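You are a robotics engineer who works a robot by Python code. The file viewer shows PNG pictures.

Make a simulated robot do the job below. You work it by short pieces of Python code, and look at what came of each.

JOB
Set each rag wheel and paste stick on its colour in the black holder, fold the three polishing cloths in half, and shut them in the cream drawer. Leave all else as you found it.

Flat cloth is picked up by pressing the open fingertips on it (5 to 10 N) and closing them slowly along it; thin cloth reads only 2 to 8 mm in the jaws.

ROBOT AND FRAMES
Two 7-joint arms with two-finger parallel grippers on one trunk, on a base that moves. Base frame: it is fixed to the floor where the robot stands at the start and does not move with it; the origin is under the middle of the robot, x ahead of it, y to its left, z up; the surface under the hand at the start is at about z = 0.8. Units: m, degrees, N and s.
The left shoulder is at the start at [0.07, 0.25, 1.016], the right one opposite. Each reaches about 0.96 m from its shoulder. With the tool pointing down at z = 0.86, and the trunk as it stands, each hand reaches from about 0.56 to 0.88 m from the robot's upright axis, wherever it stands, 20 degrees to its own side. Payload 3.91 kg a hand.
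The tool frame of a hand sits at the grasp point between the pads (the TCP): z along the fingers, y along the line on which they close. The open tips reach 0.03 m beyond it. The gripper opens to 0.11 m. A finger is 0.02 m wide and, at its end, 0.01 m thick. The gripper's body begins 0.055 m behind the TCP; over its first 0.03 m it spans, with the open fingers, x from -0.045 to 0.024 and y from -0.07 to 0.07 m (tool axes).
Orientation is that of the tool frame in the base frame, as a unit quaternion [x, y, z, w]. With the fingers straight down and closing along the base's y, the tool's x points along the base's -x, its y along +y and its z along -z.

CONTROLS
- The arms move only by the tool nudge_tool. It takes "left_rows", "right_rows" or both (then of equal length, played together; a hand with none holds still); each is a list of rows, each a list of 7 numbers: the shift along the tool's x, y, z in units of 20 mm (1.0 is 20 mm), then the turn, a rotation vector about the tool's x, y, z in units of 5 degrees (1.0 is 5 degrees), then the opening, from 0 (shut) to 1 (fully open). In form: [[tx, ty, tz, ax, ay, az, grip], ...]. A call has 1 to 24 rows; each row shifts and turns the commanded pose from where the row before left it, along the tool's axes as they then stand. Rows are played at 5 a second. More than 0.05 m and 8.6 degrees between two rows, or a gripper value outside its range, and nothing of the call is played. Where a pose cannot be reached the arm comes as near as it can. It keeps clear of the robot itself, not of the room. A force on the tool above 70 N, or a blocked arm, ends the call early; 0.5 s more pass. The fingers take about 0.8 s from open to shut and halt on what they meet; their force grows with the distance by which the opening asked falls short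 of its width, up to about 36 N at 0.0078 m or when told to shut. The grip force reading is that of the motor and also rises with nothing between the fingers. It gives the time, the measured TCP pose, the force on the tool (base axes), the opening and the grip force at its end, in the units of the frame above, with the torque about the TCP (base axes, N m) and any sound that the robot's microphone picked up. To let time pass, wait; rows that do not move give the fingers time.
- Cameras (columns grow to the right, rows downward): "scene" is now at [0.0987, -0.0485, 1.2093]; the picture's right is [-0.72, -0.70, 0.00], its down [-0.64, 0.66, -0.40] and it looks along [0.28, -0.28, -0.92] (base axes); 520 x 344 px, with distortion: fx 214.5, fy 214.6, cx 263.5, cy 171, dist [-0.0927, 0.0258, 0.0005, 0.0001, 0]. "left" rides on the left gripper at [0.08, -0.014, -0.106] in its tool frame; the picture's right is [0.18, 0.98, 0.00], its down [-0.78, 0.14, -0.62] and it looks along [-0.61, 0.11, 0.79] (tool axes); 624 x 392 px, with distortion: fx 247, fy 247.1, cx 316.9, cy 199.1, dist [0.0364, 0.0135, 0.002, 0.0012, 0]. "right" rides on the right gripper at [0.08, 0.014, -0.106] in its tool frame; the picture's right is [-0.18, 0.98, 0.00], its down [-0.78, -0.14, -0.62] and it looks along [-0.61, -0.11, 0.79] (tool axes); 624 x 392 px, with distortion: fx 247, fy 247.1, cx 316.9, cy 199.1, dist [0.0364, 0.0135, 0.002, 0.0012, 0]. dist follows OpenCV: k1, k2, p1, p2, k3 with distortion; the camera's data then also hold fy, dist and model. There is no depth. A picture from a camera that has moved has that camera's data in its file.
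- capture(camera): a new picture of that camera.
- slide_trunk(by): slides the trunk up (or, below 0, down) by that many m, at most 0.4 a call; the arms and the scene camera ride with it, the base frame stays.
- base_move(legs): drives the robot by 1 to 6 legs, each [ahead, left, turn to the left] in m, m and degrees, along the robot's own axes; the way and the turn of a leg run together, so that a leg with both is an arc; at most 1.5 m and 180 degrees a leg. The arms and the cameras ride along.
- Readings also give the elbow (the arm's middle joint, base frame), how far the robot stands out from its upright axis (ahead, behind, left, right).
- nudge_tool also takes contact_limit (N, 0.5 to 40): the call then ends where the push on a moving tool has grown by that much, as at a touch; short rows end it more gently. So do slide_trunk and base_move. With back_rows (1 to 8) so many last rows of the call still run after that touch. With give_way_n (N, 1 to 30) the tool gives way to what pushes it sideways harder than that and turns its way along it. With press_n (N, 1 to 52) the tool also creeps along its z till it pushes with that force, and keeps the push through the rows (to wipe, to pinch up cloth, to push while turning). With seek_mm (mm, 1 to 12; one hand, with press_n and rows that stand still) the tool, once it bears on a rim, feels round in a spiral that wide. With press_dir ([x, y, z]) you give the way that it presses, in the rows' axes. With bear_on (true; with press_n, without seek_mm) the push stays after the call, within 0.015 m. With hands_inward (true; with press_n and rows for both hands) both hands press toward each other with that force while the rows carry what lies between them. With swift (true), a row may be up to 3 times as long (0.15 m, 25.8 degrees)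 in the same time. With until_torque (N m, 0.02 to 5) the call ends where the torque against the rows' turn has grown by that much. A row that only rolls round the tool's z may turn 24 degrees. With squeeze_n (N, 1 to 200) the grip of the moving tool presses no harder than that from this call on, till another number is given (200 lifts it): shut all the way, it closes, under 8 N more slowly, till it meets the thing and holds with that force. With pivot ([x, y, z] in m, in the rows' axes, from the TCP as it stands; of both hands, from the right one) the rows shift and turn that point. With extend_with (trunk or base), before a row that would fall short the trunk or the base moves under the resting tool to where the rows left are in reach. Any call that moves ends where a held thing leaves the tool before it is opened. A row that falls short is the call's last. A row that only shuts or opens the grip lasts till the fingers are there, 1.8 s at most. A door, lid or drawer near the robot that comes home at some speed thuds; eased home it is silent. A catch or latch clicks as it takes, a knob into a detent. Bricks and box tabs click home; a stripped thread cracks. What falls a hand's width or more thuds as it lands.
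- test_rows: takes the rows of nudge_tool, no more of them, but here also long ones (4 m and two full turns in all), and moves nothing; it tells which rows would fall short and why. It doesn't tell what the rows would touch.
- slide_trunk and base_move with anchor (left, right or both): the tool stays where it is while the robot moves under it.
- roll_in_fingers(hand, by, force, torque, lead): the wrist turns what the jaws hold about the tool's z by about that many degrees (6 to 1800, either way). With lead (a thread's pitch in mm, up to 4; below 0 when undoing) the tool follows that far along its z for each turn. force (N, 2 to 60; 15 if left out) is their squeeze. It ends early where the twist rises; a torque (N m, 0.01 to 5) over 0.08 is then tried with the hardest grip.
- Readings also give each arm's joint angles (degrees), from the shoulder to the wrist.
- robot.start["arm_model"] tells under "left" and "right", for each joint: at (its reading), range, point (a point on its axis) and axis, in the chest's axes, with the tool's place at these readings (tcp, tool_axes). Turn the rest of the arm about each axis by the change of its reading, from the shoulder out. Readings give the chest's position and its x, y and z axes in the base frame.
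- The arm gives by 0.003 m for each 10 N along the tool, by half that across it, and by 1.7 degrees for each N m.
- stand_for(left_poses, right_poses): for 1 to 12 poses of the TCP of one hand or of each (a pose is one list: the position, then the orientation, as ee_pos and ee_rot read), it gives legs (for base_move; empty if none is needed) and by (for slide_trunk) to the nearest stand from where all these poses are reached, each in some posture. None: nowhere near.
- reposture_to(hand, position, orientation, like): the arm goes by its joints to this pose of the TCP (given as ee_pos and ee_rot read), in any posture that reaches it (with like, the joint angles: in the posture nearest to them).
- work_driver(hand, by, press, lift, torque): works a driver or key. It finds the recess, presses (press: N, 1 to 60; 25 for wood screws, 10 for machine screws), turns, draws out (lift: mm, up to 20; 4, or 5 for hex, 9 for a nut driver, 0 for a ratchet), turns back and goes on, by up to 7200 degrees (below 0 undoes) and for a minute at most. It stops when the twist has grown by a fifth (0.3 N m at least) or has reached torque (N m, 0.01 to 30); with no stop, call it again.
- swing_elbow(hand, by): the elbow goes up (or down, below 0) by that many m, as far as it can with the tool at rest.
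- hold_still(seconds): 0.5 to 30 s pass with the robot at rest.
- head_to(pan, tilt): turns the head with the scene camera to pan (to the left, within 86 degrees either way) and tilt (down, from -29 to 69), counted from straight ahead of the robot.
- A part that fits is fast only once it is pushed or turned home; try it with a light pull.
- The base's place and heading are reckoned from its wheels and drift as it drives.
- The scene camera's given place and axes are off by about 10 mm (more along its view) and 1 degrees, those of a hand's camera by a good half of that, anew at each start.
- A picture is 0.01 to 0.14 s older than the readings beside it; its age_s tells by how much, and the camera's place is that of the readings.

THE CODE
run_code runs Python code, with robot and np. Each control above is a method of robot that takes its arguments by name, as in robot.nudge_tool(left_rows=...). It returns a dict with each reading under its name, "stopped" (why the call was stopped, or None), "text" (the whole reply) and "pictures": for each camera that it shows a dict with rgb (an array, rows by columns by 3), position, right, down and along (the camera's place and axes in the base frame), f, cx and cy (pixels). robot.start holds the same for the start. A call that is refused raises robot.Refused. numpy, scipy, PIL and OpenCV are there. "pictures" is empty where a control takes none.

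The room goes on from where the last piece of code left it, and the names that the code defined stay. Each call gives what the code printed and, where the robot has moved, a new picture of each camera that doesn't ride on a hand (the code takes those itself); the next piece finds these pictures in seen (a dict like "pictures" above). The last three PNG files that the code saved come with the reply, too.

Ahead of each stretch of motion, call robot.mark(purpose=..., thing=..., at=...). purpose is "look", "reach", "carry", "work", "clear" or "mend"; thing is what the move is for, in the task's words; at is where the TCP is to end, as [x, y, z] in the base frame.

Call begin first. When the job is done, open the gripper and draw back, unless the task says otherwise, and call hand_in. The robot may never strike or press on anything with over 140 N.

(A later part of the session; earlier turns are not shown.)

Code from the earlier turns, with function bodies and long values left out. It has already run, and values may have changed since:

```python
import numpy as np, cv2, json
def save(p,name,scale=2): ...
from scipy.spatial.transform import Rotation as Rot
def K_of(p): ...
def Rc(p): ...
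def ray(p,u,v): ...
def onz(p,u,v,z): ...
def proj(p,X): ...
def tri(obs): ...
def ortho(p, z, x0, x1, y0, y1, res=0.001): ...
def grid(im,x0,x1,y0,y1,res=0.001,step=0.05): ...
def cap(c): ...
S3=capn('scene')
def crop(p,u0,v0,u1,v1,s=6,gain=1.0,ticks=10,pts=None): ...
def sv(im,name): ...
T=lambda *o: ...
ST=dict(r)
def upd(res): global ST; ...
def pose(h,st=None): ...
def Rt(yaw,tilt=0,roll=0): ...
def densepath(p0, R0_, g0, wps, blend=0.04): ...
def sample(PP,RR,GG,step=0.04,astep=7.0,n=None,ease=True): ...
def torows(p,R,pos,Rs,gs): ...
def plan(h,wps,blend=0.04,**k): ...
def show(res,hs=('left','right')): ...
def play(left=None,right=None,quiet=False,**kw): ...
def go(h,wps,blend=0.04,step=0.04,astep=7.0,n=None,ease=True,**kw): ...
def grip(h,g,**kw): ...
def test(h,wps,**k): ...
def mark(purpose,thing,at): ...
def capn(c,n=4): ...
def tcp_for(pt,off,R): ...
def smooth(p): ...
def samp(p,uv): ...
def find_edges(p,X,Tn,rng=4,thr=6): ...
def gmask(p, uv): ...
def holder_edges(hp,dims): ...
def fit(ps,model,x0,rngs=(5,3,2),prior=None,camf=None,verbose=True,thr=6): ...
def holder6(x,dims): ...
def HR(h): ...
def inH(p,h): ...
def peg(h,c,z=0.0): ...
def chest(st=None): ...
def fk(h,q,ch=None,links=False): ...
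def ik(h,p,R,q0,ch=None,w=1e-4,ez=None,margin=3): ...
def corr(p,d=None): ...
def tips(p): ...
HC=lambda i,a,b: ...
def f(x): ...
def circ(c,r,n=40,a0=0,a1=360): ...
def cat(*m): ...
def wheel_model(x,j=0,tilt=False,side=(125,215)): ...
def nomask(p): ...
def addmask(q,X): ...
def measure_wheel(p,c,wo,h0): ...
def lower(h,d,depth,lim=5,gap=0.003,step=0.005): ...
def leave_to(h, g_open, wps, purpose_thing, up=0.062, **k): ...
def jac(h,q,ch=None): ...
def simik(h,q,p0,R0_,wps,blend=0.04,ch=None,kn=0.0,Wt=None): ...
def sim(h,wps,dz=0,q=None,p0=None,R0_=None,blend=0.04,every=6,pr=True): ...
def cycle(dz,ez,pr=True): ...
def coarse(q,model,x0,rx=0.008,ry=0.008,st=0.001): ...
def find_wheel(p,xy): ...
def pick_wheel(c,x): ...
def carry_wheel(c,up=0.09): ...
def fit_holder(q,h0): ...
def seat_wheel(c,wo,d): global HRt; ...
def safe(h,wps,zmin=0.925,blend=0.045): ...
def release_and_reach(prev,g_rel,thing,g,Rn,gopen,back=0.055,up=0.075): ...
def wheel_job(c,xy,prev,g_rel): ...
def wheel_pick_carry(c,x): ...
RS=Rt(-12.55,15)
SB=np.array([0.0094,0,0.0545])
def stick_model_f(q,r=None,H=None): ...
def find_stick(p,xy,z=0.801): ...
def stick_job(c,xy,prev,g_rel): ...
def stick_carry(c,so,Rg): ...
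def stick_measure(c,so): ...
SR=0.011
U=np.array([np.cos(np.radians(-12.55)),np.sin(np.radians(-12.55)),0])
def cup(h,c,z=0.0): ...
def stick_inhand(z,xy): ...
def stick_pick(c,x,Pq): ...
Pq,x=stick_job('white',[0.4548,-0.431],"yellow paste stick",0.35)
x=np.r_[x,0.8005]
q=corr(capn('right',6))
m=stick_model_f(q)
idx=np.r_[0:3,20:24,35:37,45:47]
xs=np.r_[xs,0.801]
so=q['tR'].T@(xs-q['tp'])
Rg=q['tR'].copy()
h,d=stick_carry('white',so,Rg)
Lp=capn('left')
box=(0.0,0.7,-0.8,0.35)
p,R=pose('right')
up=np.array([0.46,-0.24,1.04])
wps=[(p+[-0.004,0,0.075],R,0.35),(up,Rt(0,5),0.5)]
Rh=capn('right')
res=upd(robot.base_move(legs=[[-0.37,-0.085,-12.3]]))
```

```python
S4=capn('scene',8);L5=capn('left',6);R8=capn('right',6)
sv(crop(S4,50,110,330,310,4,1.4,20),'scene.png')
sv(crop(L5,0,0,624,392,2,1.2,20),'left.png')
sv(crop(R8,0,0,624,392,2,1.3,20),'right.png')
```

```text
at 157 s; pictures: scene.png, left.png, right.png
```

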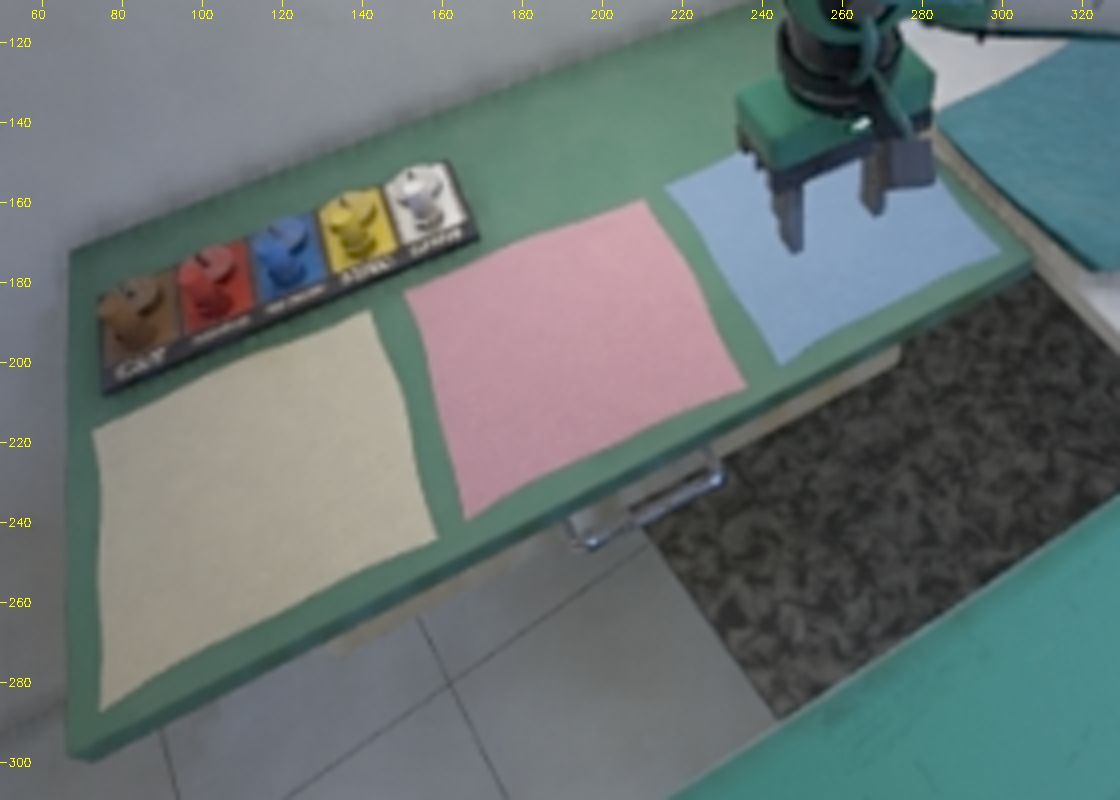

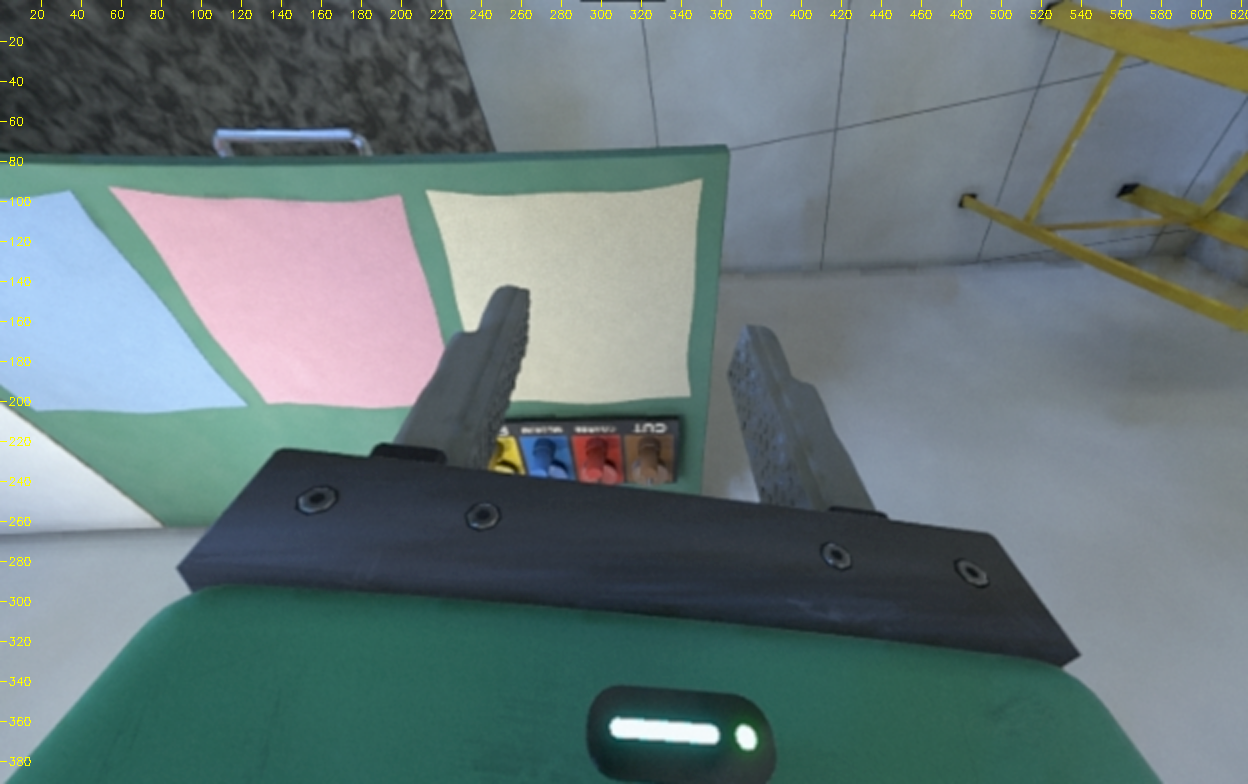

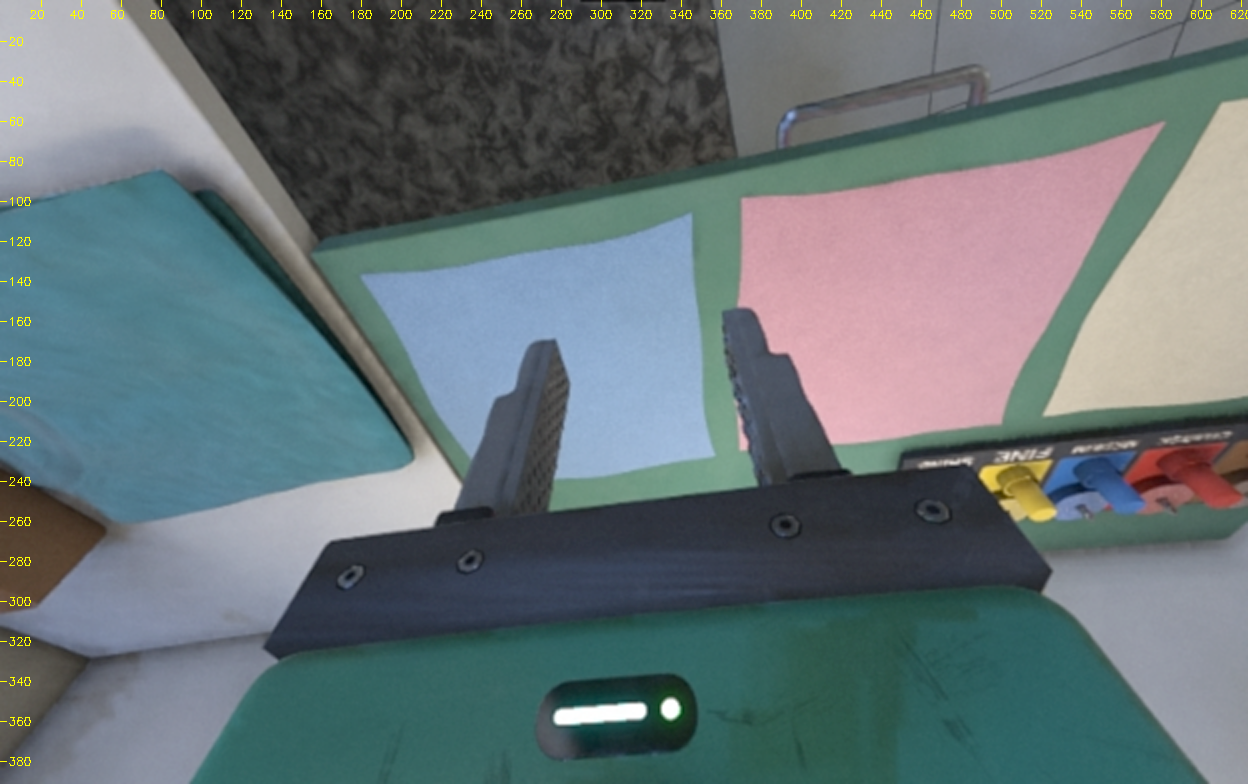

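```python
YAW=-12.4
RB=Rot.from_euler('z',YAW,degrees=True).as_matrix(); U=RB[:,0];V=RB[:,1]
def toB(X): return np.array(X,float)@RB
def frB(*X): return RB@np.array(X[0] if len(X)==1 else X,float)
def inB(p):
    if p.get('cam') in('left','right'): p=corr(p)
    q=dict(p)
    for k in('position','right','down','along','tp'): 
        if k in q: q[k]=toB(q[k])
    if 'tR' in q: q['tR']=RB.T@q['tR']
    return q
box=(0.0,0.62,-0.68,0.3)
for n,p in(('scene',S4),('left',L5),('right',R8)):
    sv(grid(ortho(inB(p),0.802,*box,res=0.0008),*box,res=0.0008),n+'.png')
A,B,C=inB(S4),inB(L5),inB(R8)
print('handle right end');T((A,229,229),(B,109,67),(C,393,57))
print('handle left end');T((A,197.5,245.5),(B,176,66),(C,490,35))
print('bench corner L');T((A,66.5,296),(B,364.5,75))
print('bench corner R');T((A,307.5,174),(C,156,126))
print('pink near-left');T((A,166,239.5),(B,200,97),(C,582,60))
print('pink near-right');T((A,236,206),(B,54,92.5),(C,370,98))
for uv in [(133.5,274),(274.5,200)]:
    print([onz(A,*uv,z) for z in(0.72,0.68,0.64)])
print('robot',toB([-0.3693,-0.0434,0]))
```

```text
handle right end
[ 0.1331 -0.2508  0.719 ] [array([-0.1,  3. ]), array([-2.4,  1.6]), array([-0.8,  5. ])]
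handle left end
[ 0.1339 -0.1228  0.7203] [array([-2.3,  4.2]), array([-4.1,  2.4]), array([-5.4,  5.3])]
bench corner L
[0.1519 0.2455 0.7816] [array([-2.1,  5.2]), array([-4.,  7.])]
bench corner R
[ 0.1014 -0.5534  0.8767] [array([-0.7,  1. ]), array([-3.4,  2. ])]
pink near-left
[ 0.1635 -0.0535  0.8015] [array([-1.3,  3.2]), array([-2.7,  1.7]), array([-4.9,  5. ])]
pink near-right
[ 0.1517 -0.3002  0.8062] [array([0.4, 3.1]), array([-2.1,  2. ]), array([-0.1,  5.1])]
[array([0.1608, 0.0816, 0.72  ]), array([0.1825, 0.0957, 0.68  ]), array([0.2042, 0.1098, 0.64  ])]
[array([ 0.1604, -0.4666,  0.72  ]), array([ 0.1821, -0.4833,  0.68  ]), array([ 0.2038, -0.4999,  0.64  ])]
robot [-0.3514 -0.1217  0.    ]
at 157 s; pictures: scene.png, left.png, right.png
```

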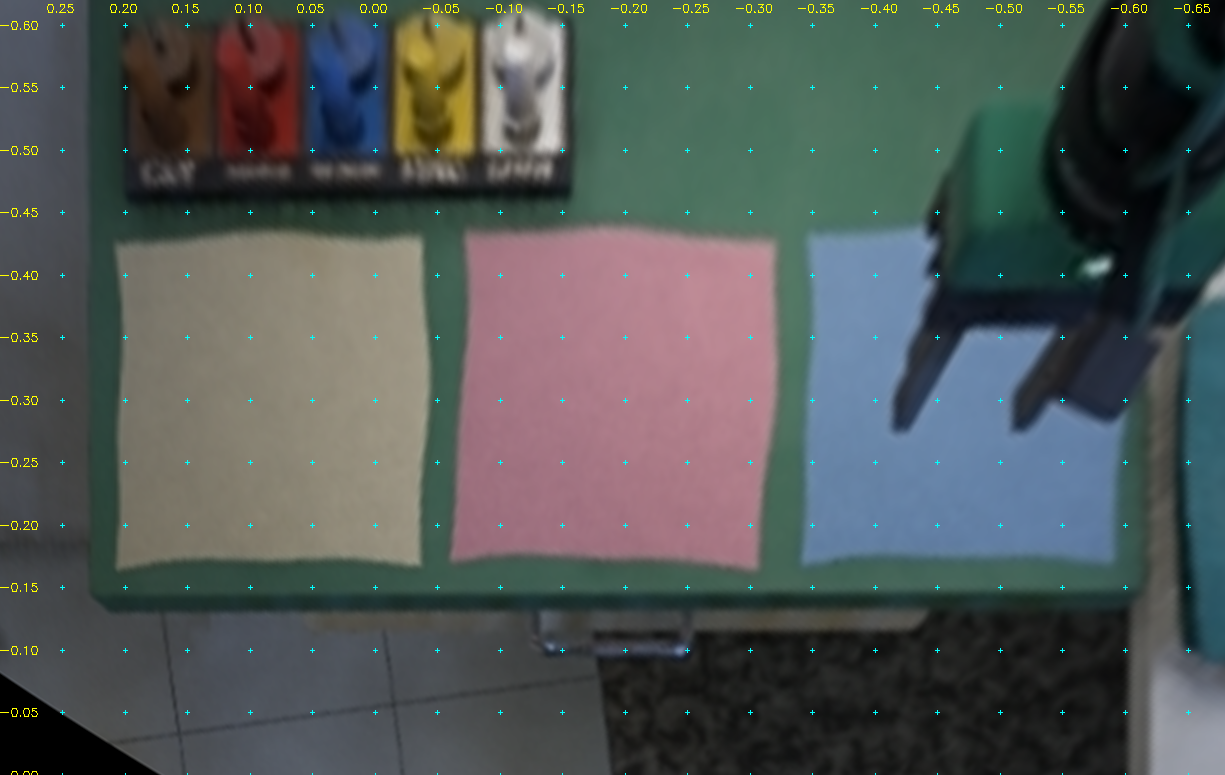

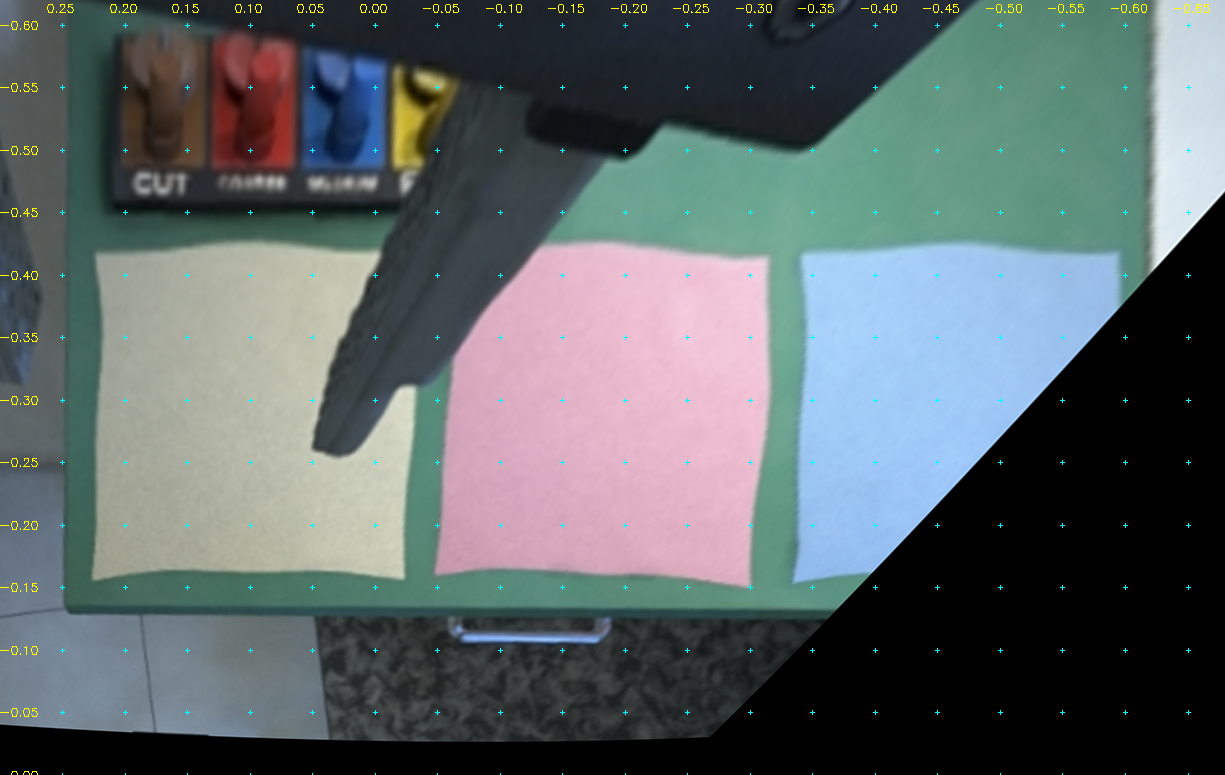

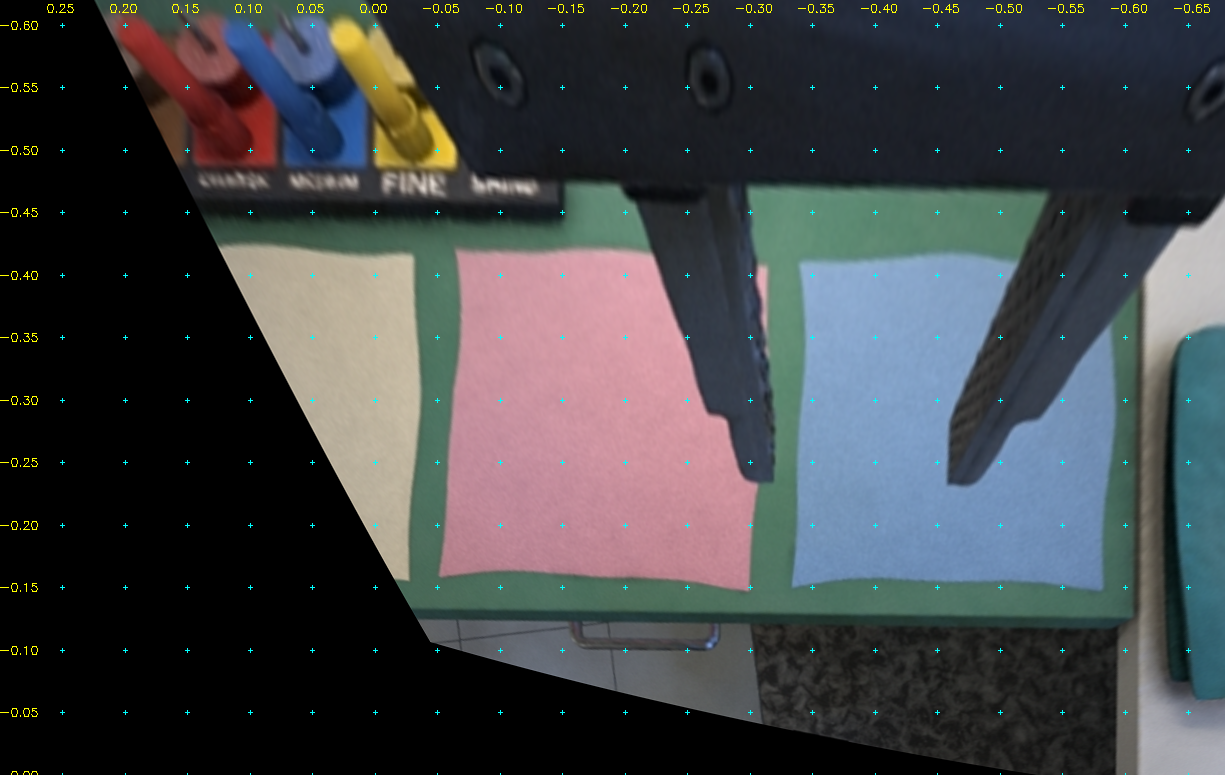

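```python
def RC(tilt=0,yaw=0,side=0):
    # fingers down, closing along the bench's depth; tilt>0 leans the hand towards the robot
    return RB@(Rot.from_euler('y',-tilt,degrees=True)*Rot.from_euler('x',side,degrees=True)).as_matrix()@Rt(-90+yaw)
def tipP(u,v,z,R): return frB(u,v,z)-0.03*R[:,2]
def plan2(wl,wr,blend=0.04,step=0.04,astep=7.0,n=None,ease=True):
    if n is None: n=max(len(plan('left',wl,blend,step=step,astep=astep,ease=ease)),len(plan('right',wr,blend,step=step,astep=astep,ease=ease)))
    return plan('left',wl,blend,step=step,astep=astep,n=n,ease=ease),plan('right',wr,blend,step=step,astep=astep,n=n,ease=ease)
def check2(wl,wr,blend=0.04,zmin=0.92):
    for h,w in(('left',wl),('right',wr)):
        p,R=pose(h); o=simik(h,ST[h+'_joint angles'],p,R,w,blend); z=min(a[1][2] for a in o)
        print(h,'sim end',o[-1][0].round(0),'elbow',toB(o[-1][1]),'min z %.3f err %.4f'%(z,max(a[2] for a in o))); assert z>zmin
    a,b=plan2(wl,wr,blend)
    if len(a)>24: a,b=plan2(wl,wr,blend,n=24,ease=False)
    t=robot.test_rows(left_rows=a,right_rows=b)['text']; print(t); return t=='every row is in reach'
def go2(wl,wr,blend=0.04,step=0.04,astep=7.0,n=None,ease=True,**kw):
    a,b=plan2(wl,wr,blend,step,astep,n,ease); return play(left=a,right=b,**kw)
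print(RC(0),RC(20))
ZT=0.802
def foldw(v,R0_=None):
    return [(tipP(0.289,v,ZT+0.055,RC()),RC(),0.4),(tipP(0.289,v,ZT,RC()),),(tipP(0.35,v,ZT+0.135,RC()),),(tipP(0.195,v,ZT+0.012,RC(20)),RC(20))]
print(toB(pose('left')[0]),toB(pose('right')[0]))
check2(foldw(0.193),foldw(-0.008))
```

```text
[[ 0.2147  0.9767  0.    ]
 [ 0.9767 -0.2147  0.    ]
 [ 0.      0.     -1.    ]] [[ 0.2147  0.9178  0.334 ]
 [ 0.9767 -0.2018 -0.0734]
 [-0.      0.342  -0.9397]]
[0.0866 0.1776 1.1602] [ 0.1032 -0.3655  1.0407]
left sim end [ 69.  63. -95. 115.  52. -62. -27.] elbow [-0.0953  0.4748  1.1389] min z 1.135 err 0.0000
right sim end [  63.    3.  -89.   89. -137.   88.   -4.] elbow [ 0.0719 -0.3741  1.0353] min z 1.035 err 0.0000
every row is in reach
at 157 s; pictures: scene
```

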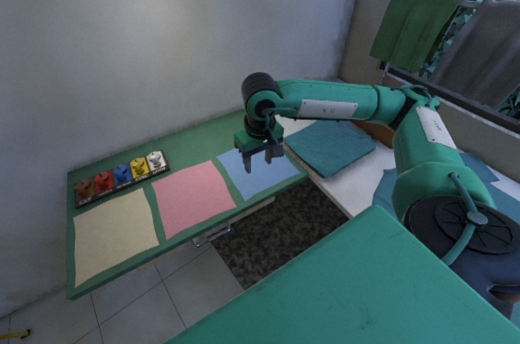

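```python
R0c=RC()
mark("reach","cream polishing cloth",tipP(0.289,0.193,ZT,R0c))
res=go2([(tipP(0.275,0.193,ZT+0.11,R0c),RC(0,10),0.45),(tipP(0.289,0.193,ZT+0.05,R0c),R0c,0.4)],[(tipP(0.275,-0.03,ZT+0.11,R0c),RC(0,10),0.45),(tipP(0.289,-0.008,ZT+0.05,R0c),R0c,0.4)],blend=0.05)
Lc=capn('left');Rc_=capn('right')
def two(Lp,Rp,name='left.png',gain=1.3):
    sv(np.concatenate([crop(Lp,0,0,624,300,2,gain,20),crop(Rp,0,0,624,300,2,gain,20)],0),name)
two(Lc,Rc_)
def orth2(ps,box,name,z=0.802,res=0.0006,step=0.025):
    sv(np.concatenate([grid(ortho(inB(p),z,*box,res=res),*box,res=res,step=step) for p in ps],1),name)
orth2([Lc,Rc_],(0.1,0.48,-0.12,0.28),'right.png')
```

```text
t 161.3 stopped=None
 left p=[0.3237 0.1251 0.8804] z=[ 0.     0.003 -1.   ] y=[ 0.977 -0.214 -0.   ] F=[0.1, 0.2, -0.6] Tq=[-0.02, 0.01, 0.0] w=0.0429 gf=0.0 q=[76.1, 47.6, -90.1, 86.4, 80.9, -79.1, -50.0]
 right p=[ 0.2807 -0.0699  0.8819] z=[ 0.  0. -1.] y=[ 0.977 -0.214  0.   ] F=[-0.1, 0.2, -0.3] Tq=[-0.03, 0.0, 0.0] w=0.0449 gf=0.0 q=[70.0, -4.3, -78.8, 58.9, -113.7, 89.8, -29.1]
  * left joints allow a turn about the tool's z of: [120.0, -220.0]
  * right joints allow a turn about the tool's z of: [220.0, -140.0]
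at 161 s; pictures: scene, left.png, right.png
```

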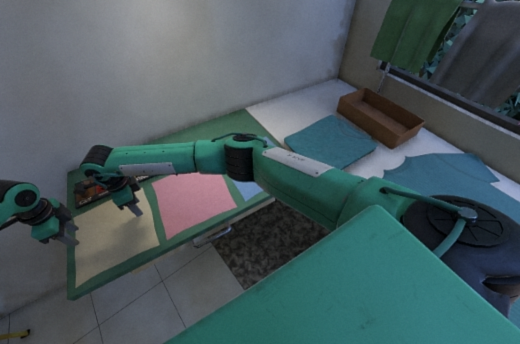

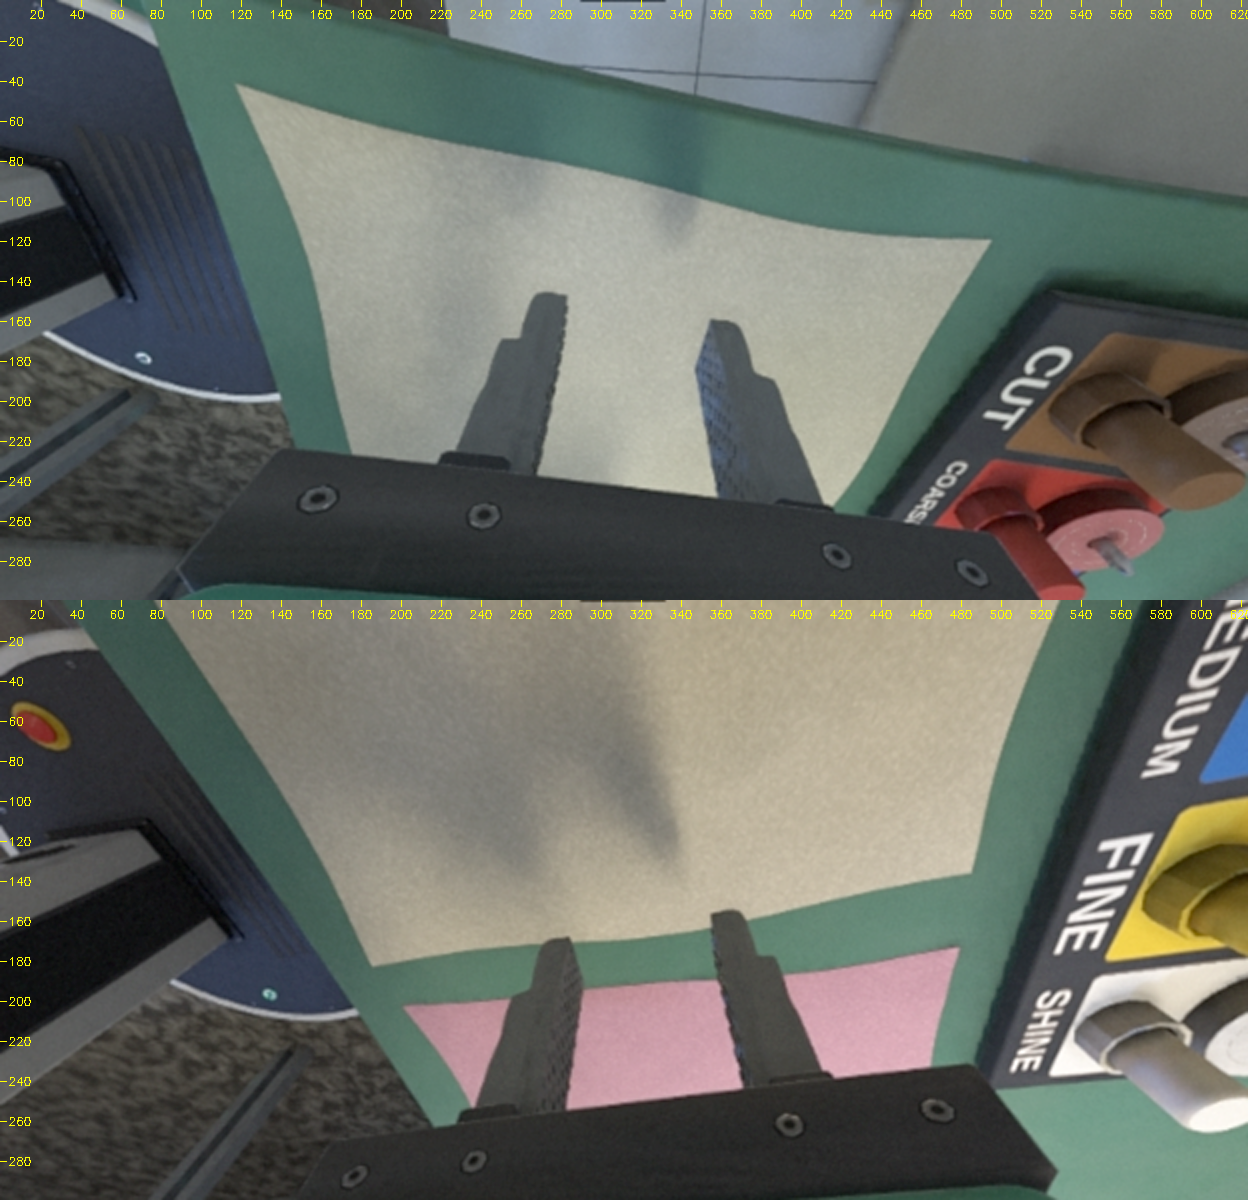

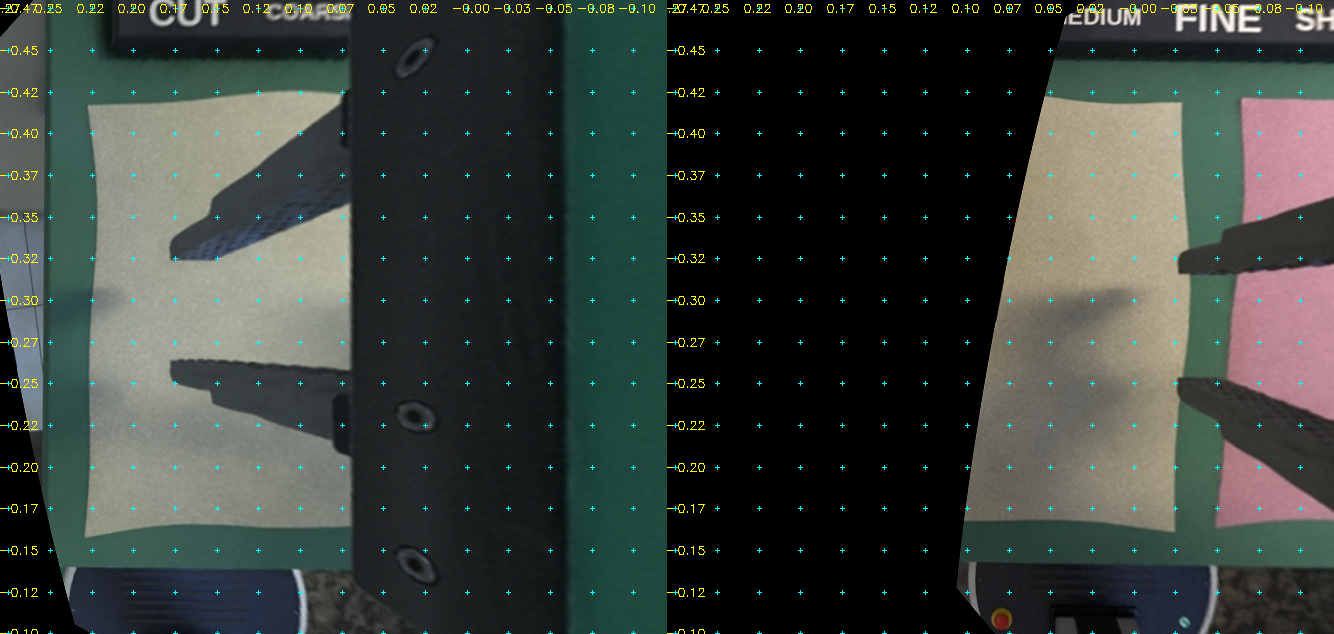

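```python
def pinch(ul,vl,ur,vr,g0=0.4,z=ZT+0.006,press=7,nclose=10):
    go2([(tipP(ul,vl,z,R0c),R0c,g0)],[(tipP(ur,vr,z,R0c),R0c,g0)],step=0.02,quiet=True)
    gs=[g0]*4+list(np.linspace(g0,0,nclose+1)[1:])+[0,0]
    rows=[[0,0,0,0,0,0,float(g)] for g in gs]
    return play(left=rows,right=rows,press_n=press,squeeze_n=200)
res=pinch(0.290,0.197,0.291,-0.007)
Lc=capn('left');Rc_=capn('right'); two(Lc,Rc_)
sv(crop(capn('scene'),20,130,220,310,5,1.4,20),'scene.png')
```

```text
t 167.9 stopped=None
 left p=[0.3255 0.1288 0.832 ] z=[ 0.004 -0.005 -1.   ] y=[ 0.977 -0.214  0.005] F=[-1.1, -0.4, 7.6] Tq=[0.03, 0.04, 0.02] w=0.0020 gf=35.5 q=[71.6, 46.1, -90.2, 82.6, 78.6, -74.6, -51.6]
 right p=[ 0.2828 -0.0688  0.8315] z=[ 0.002  0.007 -1.   ] y=[ 0.977 -0.211  0.001] F=[0.2, 1.0, 7.4] Tq=[0.02, -0.02, 0.01] w=0.0020 gf=36.6 q=[67.0, -6.0, -81.1, 53.4, -115.0, 84.6, -31.8]
  * left_mean force: [-0.14, 0.54, 6.21]
  * right_mean force: [-0.67, 0.28, 6.24]
  * left joints allow a turn about the tool's z of: [120.0, -230.0]
  * right joints allow a turn about the tool's z of: [220.0, -140.0]
at 168 s; pictures: scene, left.png, scene.png
```

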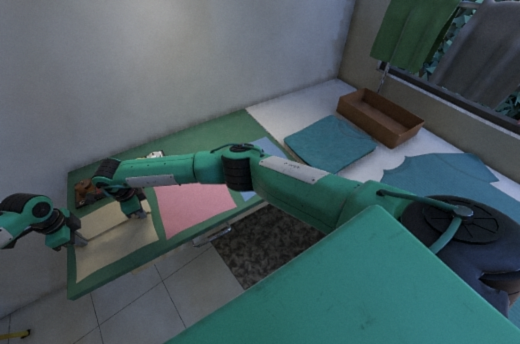

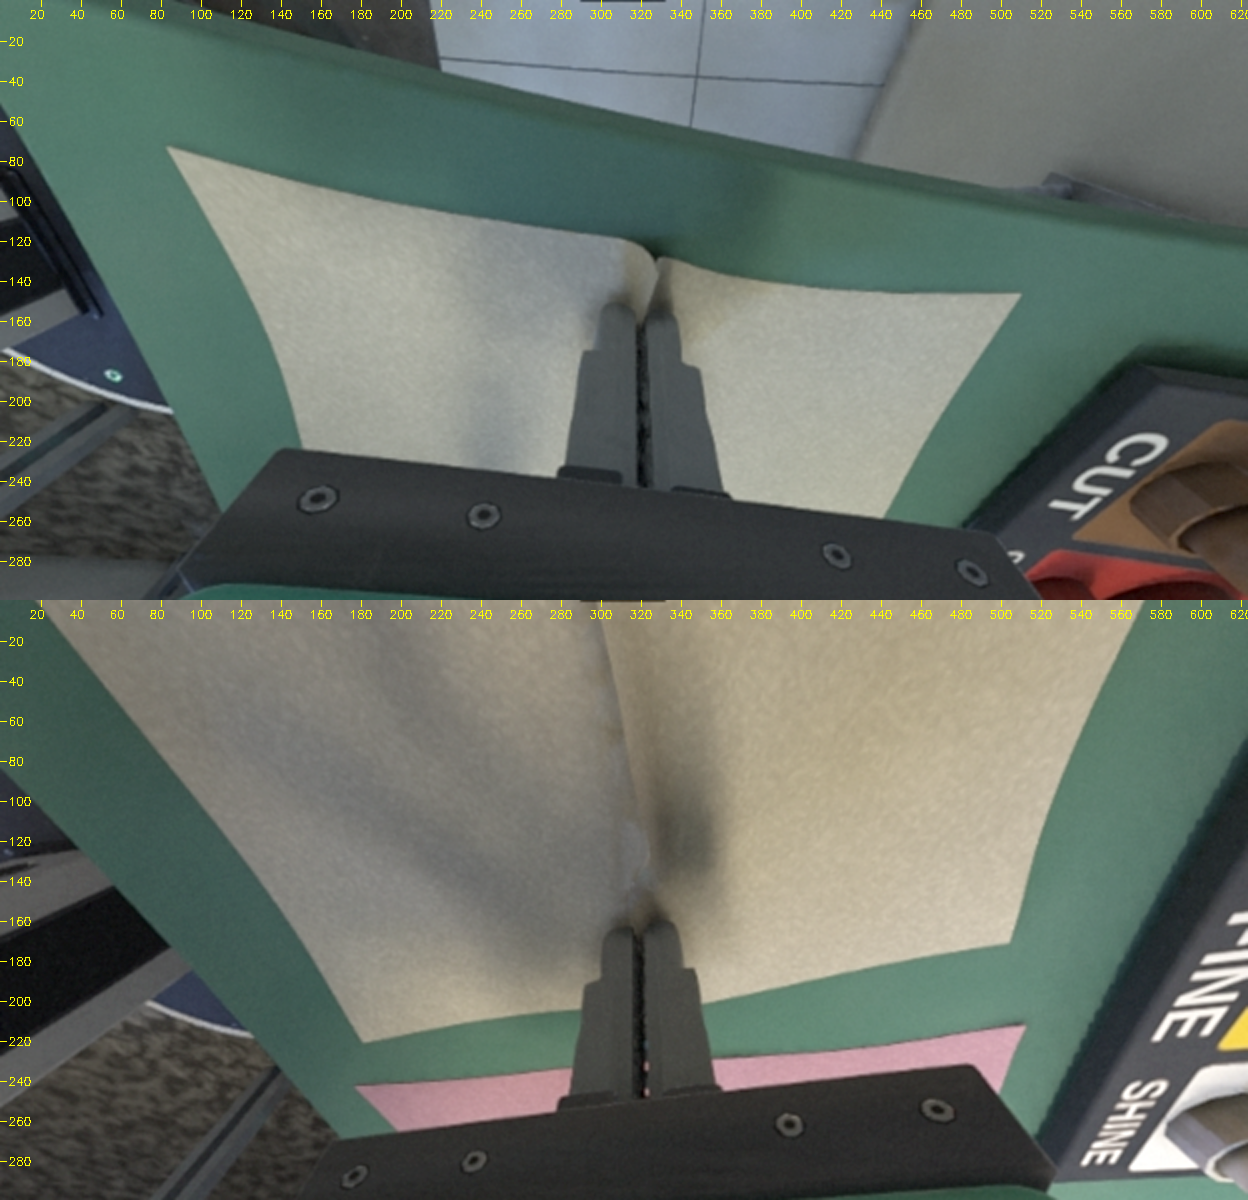

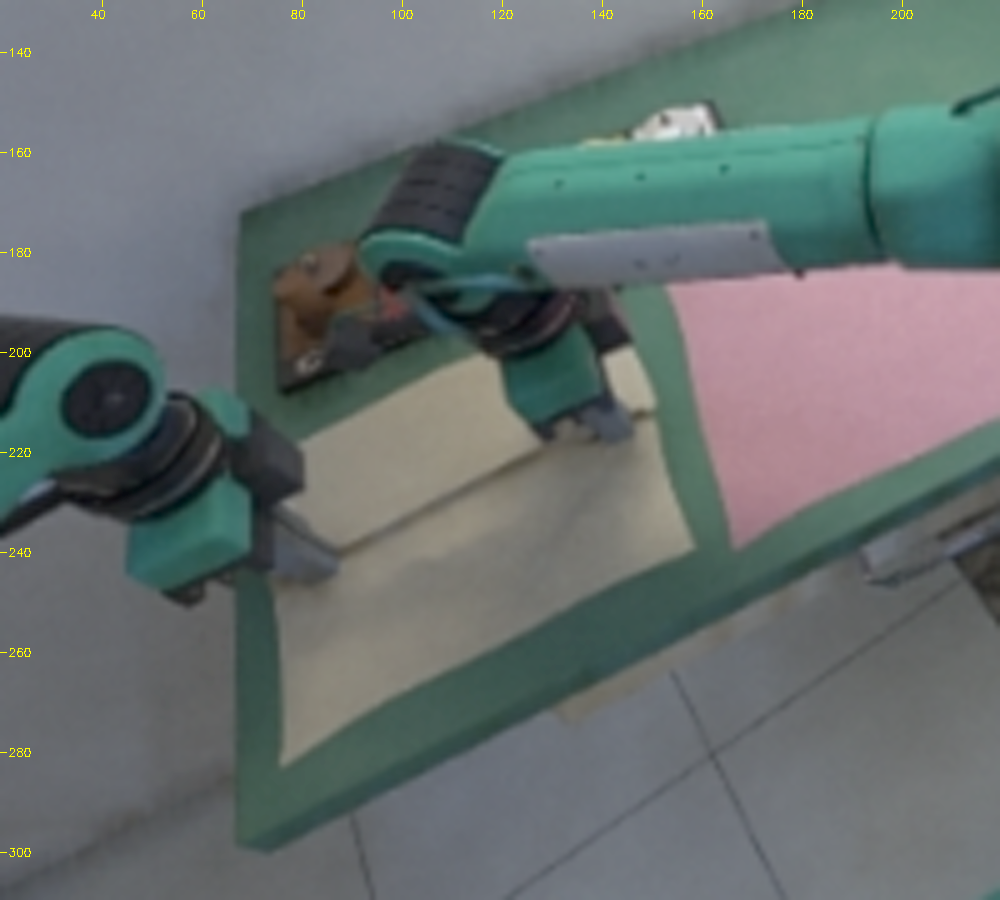

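```python
orth2([Lc,Rc_],(0.1,0.48,-0.12,0.28),'right.png')
vl=toB(pose('left')[0])[1]; vr=toB(pose('right')[0])[1]; print(toB(pose('left')[0]),toB(pose('right')[0]))
def both(f,dl=(0,0),dr=(0,0)): 
    return [[(tipP(u+d[0],v+d[1],z,R),R,g) for (u,z,R,g) in f] for v,d in((vl,dl),(vr,dr))]
mark("work","cream polishing cloth",tipP(0.195,vl,ZT+0.012,RC(20)))
wl,wr=both([(0.295,ZT+0.07,R0c,0),(0.35,ZT+0.14,R0c,0)])
assert check2(wl,wr)
res=go2(wl,wr,blend=0.05,step=0.018)
Lc=capn('left');Rc_=capn('right'); two(Lc,Rc_)
sv(crop(capn('scene'),20,110,220,310,5,1.4,20),'scene.png')
```

```text
[0.2902 0.1957 0.832 ] [ 0.291  -0.0065  0.8315]
left sim end [ 83.  42. -86.  75.  85. -88. -57.] elbow [0.0273 0.3808 1.1785] min z 1.125 err 0.0000
right sim end [  80.  -11.  -75.   42. -109.   93.  -39.] elbow [ 0.0989 -0.2793  1.15  ] min z 1.068 err 0.0000
every row is in reach
t 170.4 stopped=None
 left p=[0.3842 0.1164 0.9681] z=[-0.006  0.001 -1.   ] y=[ 0.977 -0.214 -0.006] F=[0.1, -0.3, -0.9] Tq=[-0.02, 0.02, 0.0] w=0.0020 gf=36.5 q=[83.0, 42.1, -86.0, 75.1, 85.0, -88.0, -56.9]
 right p=[ 0.3405 -0.0809  0.9687] z=[-0.002 -0.007 -1.   ] y=[ 0.977 -0.214 -0.001] F=[-0.1, 0.7, -0.1] Tq=[-0.05, -0.02, 0.0] w=0.0020 gf=35.8 q=[79.8, -10.3, -76.3, 43.0, -108.6, 93.1, -38.8]
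  * left joints allow a turn about the tool's z of: [110.0, -230.0]
  * right joints allow a turn about the tool's z of: [220.0, -130.0]
at 171 s; pictures: scene, right.png, left.png, scene.png
```

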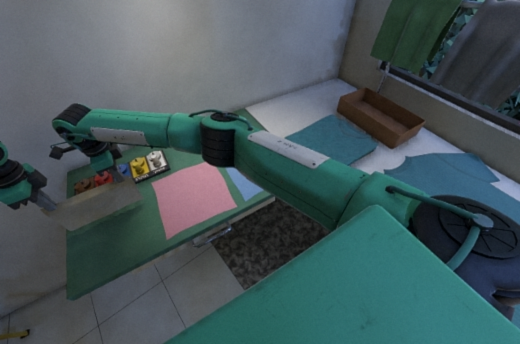

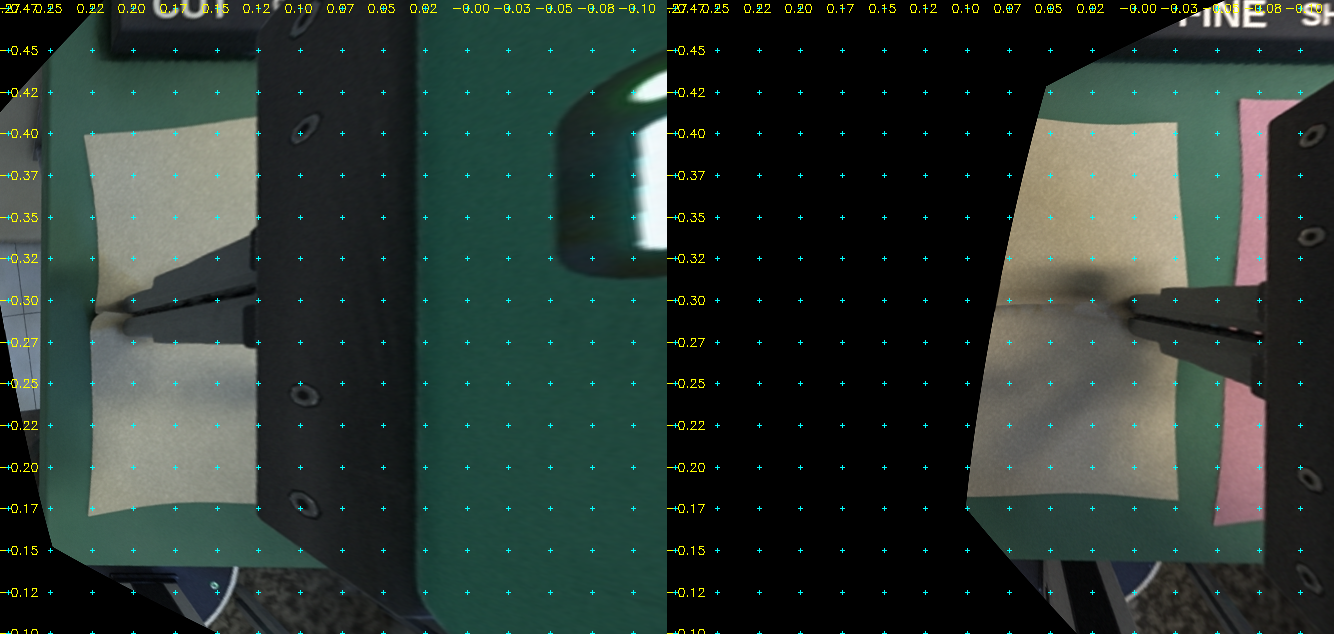

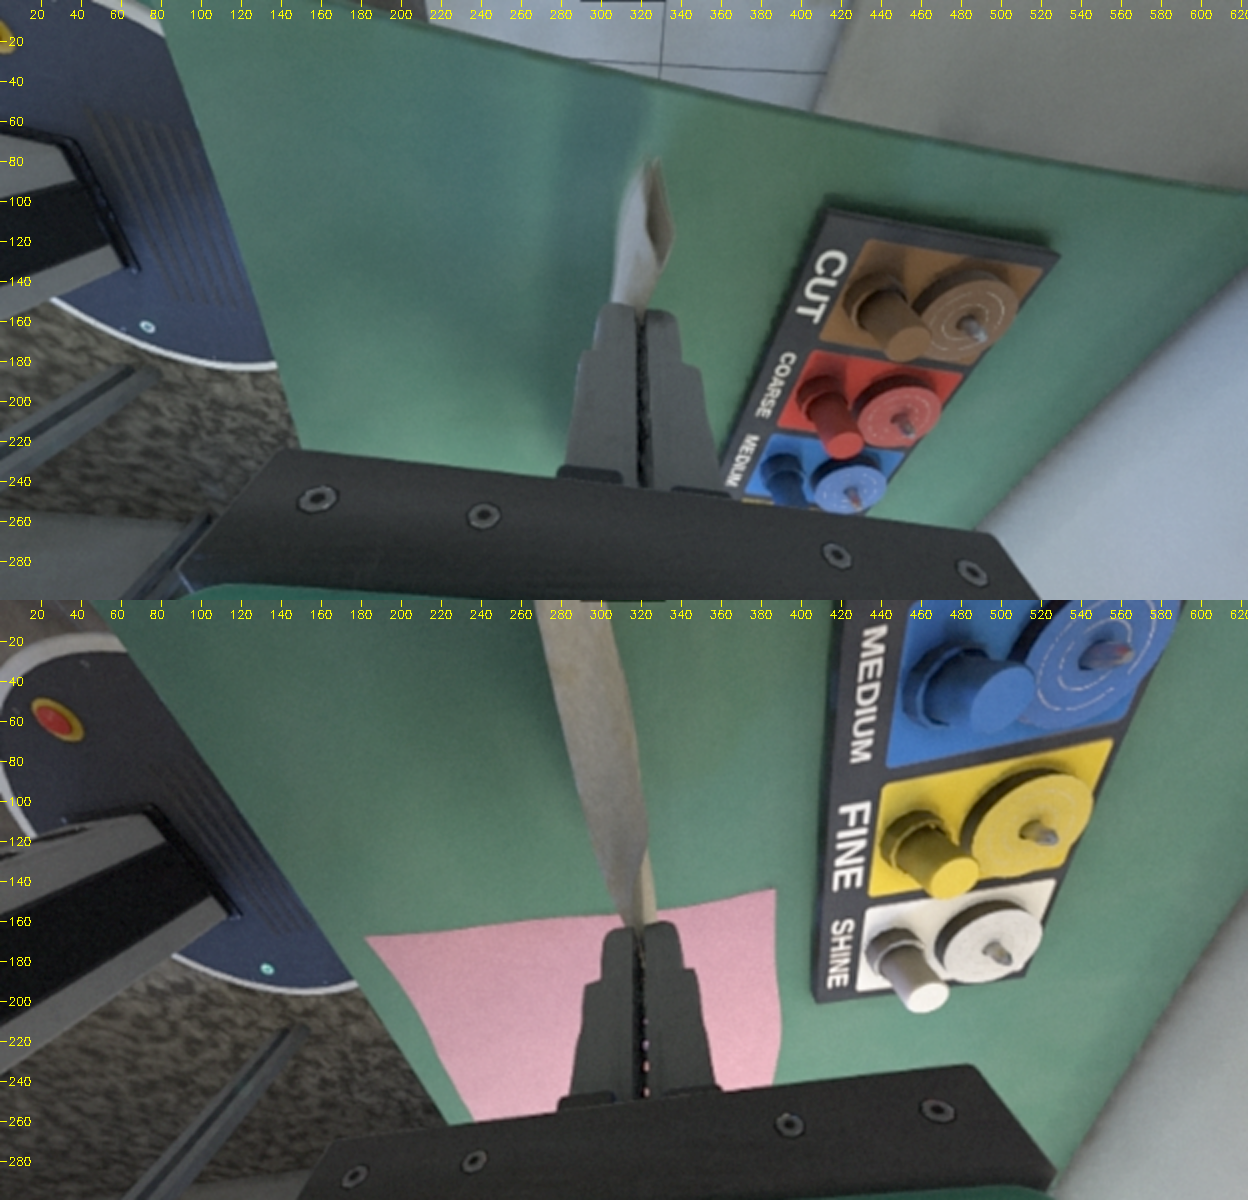

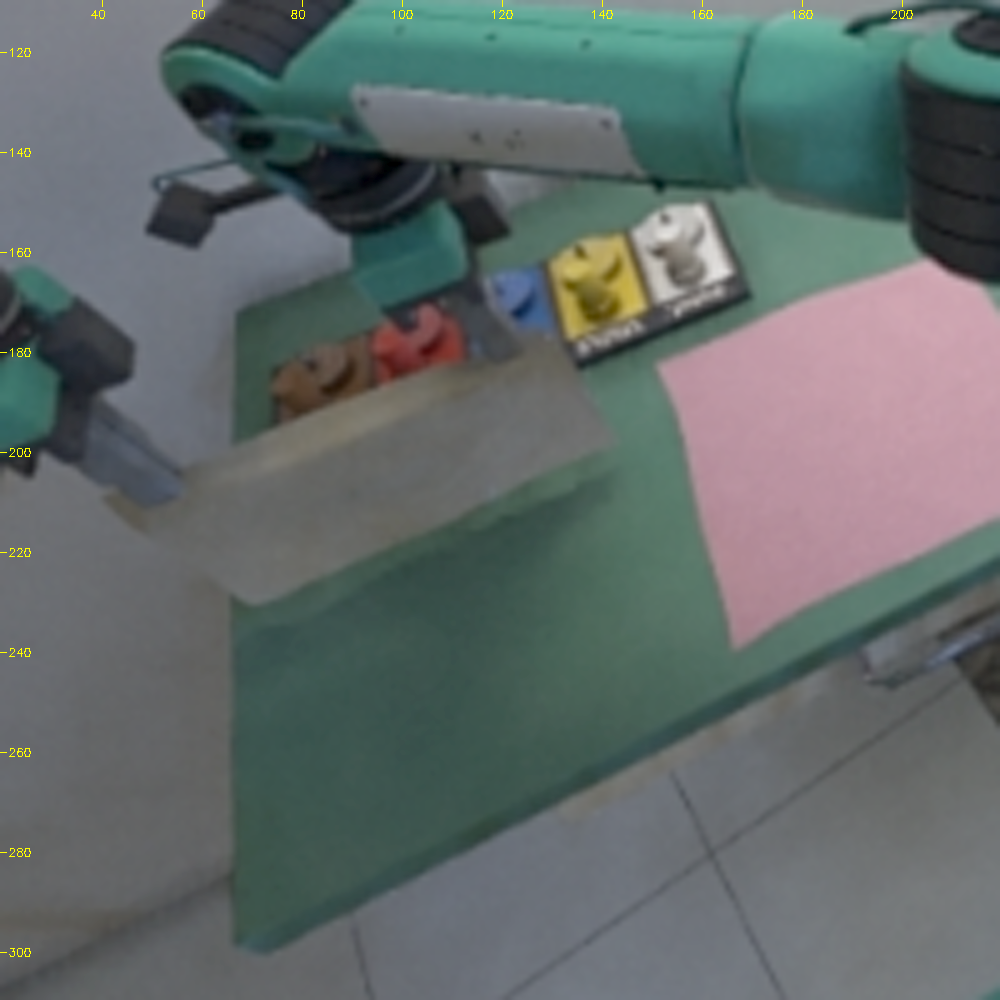

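```python
wl,wr=both([(0.30,ZT+0.098,RC(6),0),(0.185,ZT+0.011,RC(20),0)])
assert check2(wl,wr)
res=go2(wl,wr,blend=0.05,step=0.015)
Lc=capn('left');Rc_=capn('right'); two(Lc,Rc_)
sv(crop(capn('scene'),20,130,220,310,5,1.4,20),'scene.png')
```

```text
left sim end [ 66.  64. -93. 117.  50. -64. -27.] elbow [-0.1027  0.4806  1.1326] min z 1.133 err 0.0000
right sim end [  65.    3.  -92.   91. -135.   87.   -0.] elbow [ 0.0803 -0.3744  1.0468] min z 1.047 err 0.0000
every row is in reach
t 174.8 stopped=None
 left p=[0.2134 0.155  0.8408] z=[ 0.33  -0.074 -0.941] y=[ 0.919 -0.205  0.338] F=[0.0, -0.3, -0.9] Tq=[-0.06, 0.0, -0.01] w=0.0020 gf=36.0 q=[65.4, 63.9, -92.0, 116.2, 50.5, -63.3, -27.5]
 right p=[ 0.1695 -0.0433  0.8416] z=[ 0.328 -0.075 -0.942] y=[ 0.919 -0.205  0.337] F=[-0.1, 1.0, -0.1] Tq=[-0.01, -0.02, -0.02] w=0.0020 gf=35.8 q=[65.2, 3.0, -91.5, 90.5, -134.8, 87.3, -0.8]
  * left joints allow a turn about the tool's z of: [160.0, -210.0]
  * right joints allow a turn about the tool's z of: [190.0, -190.0]
at 175 s; pictures: scene, left.png, scene.png
```

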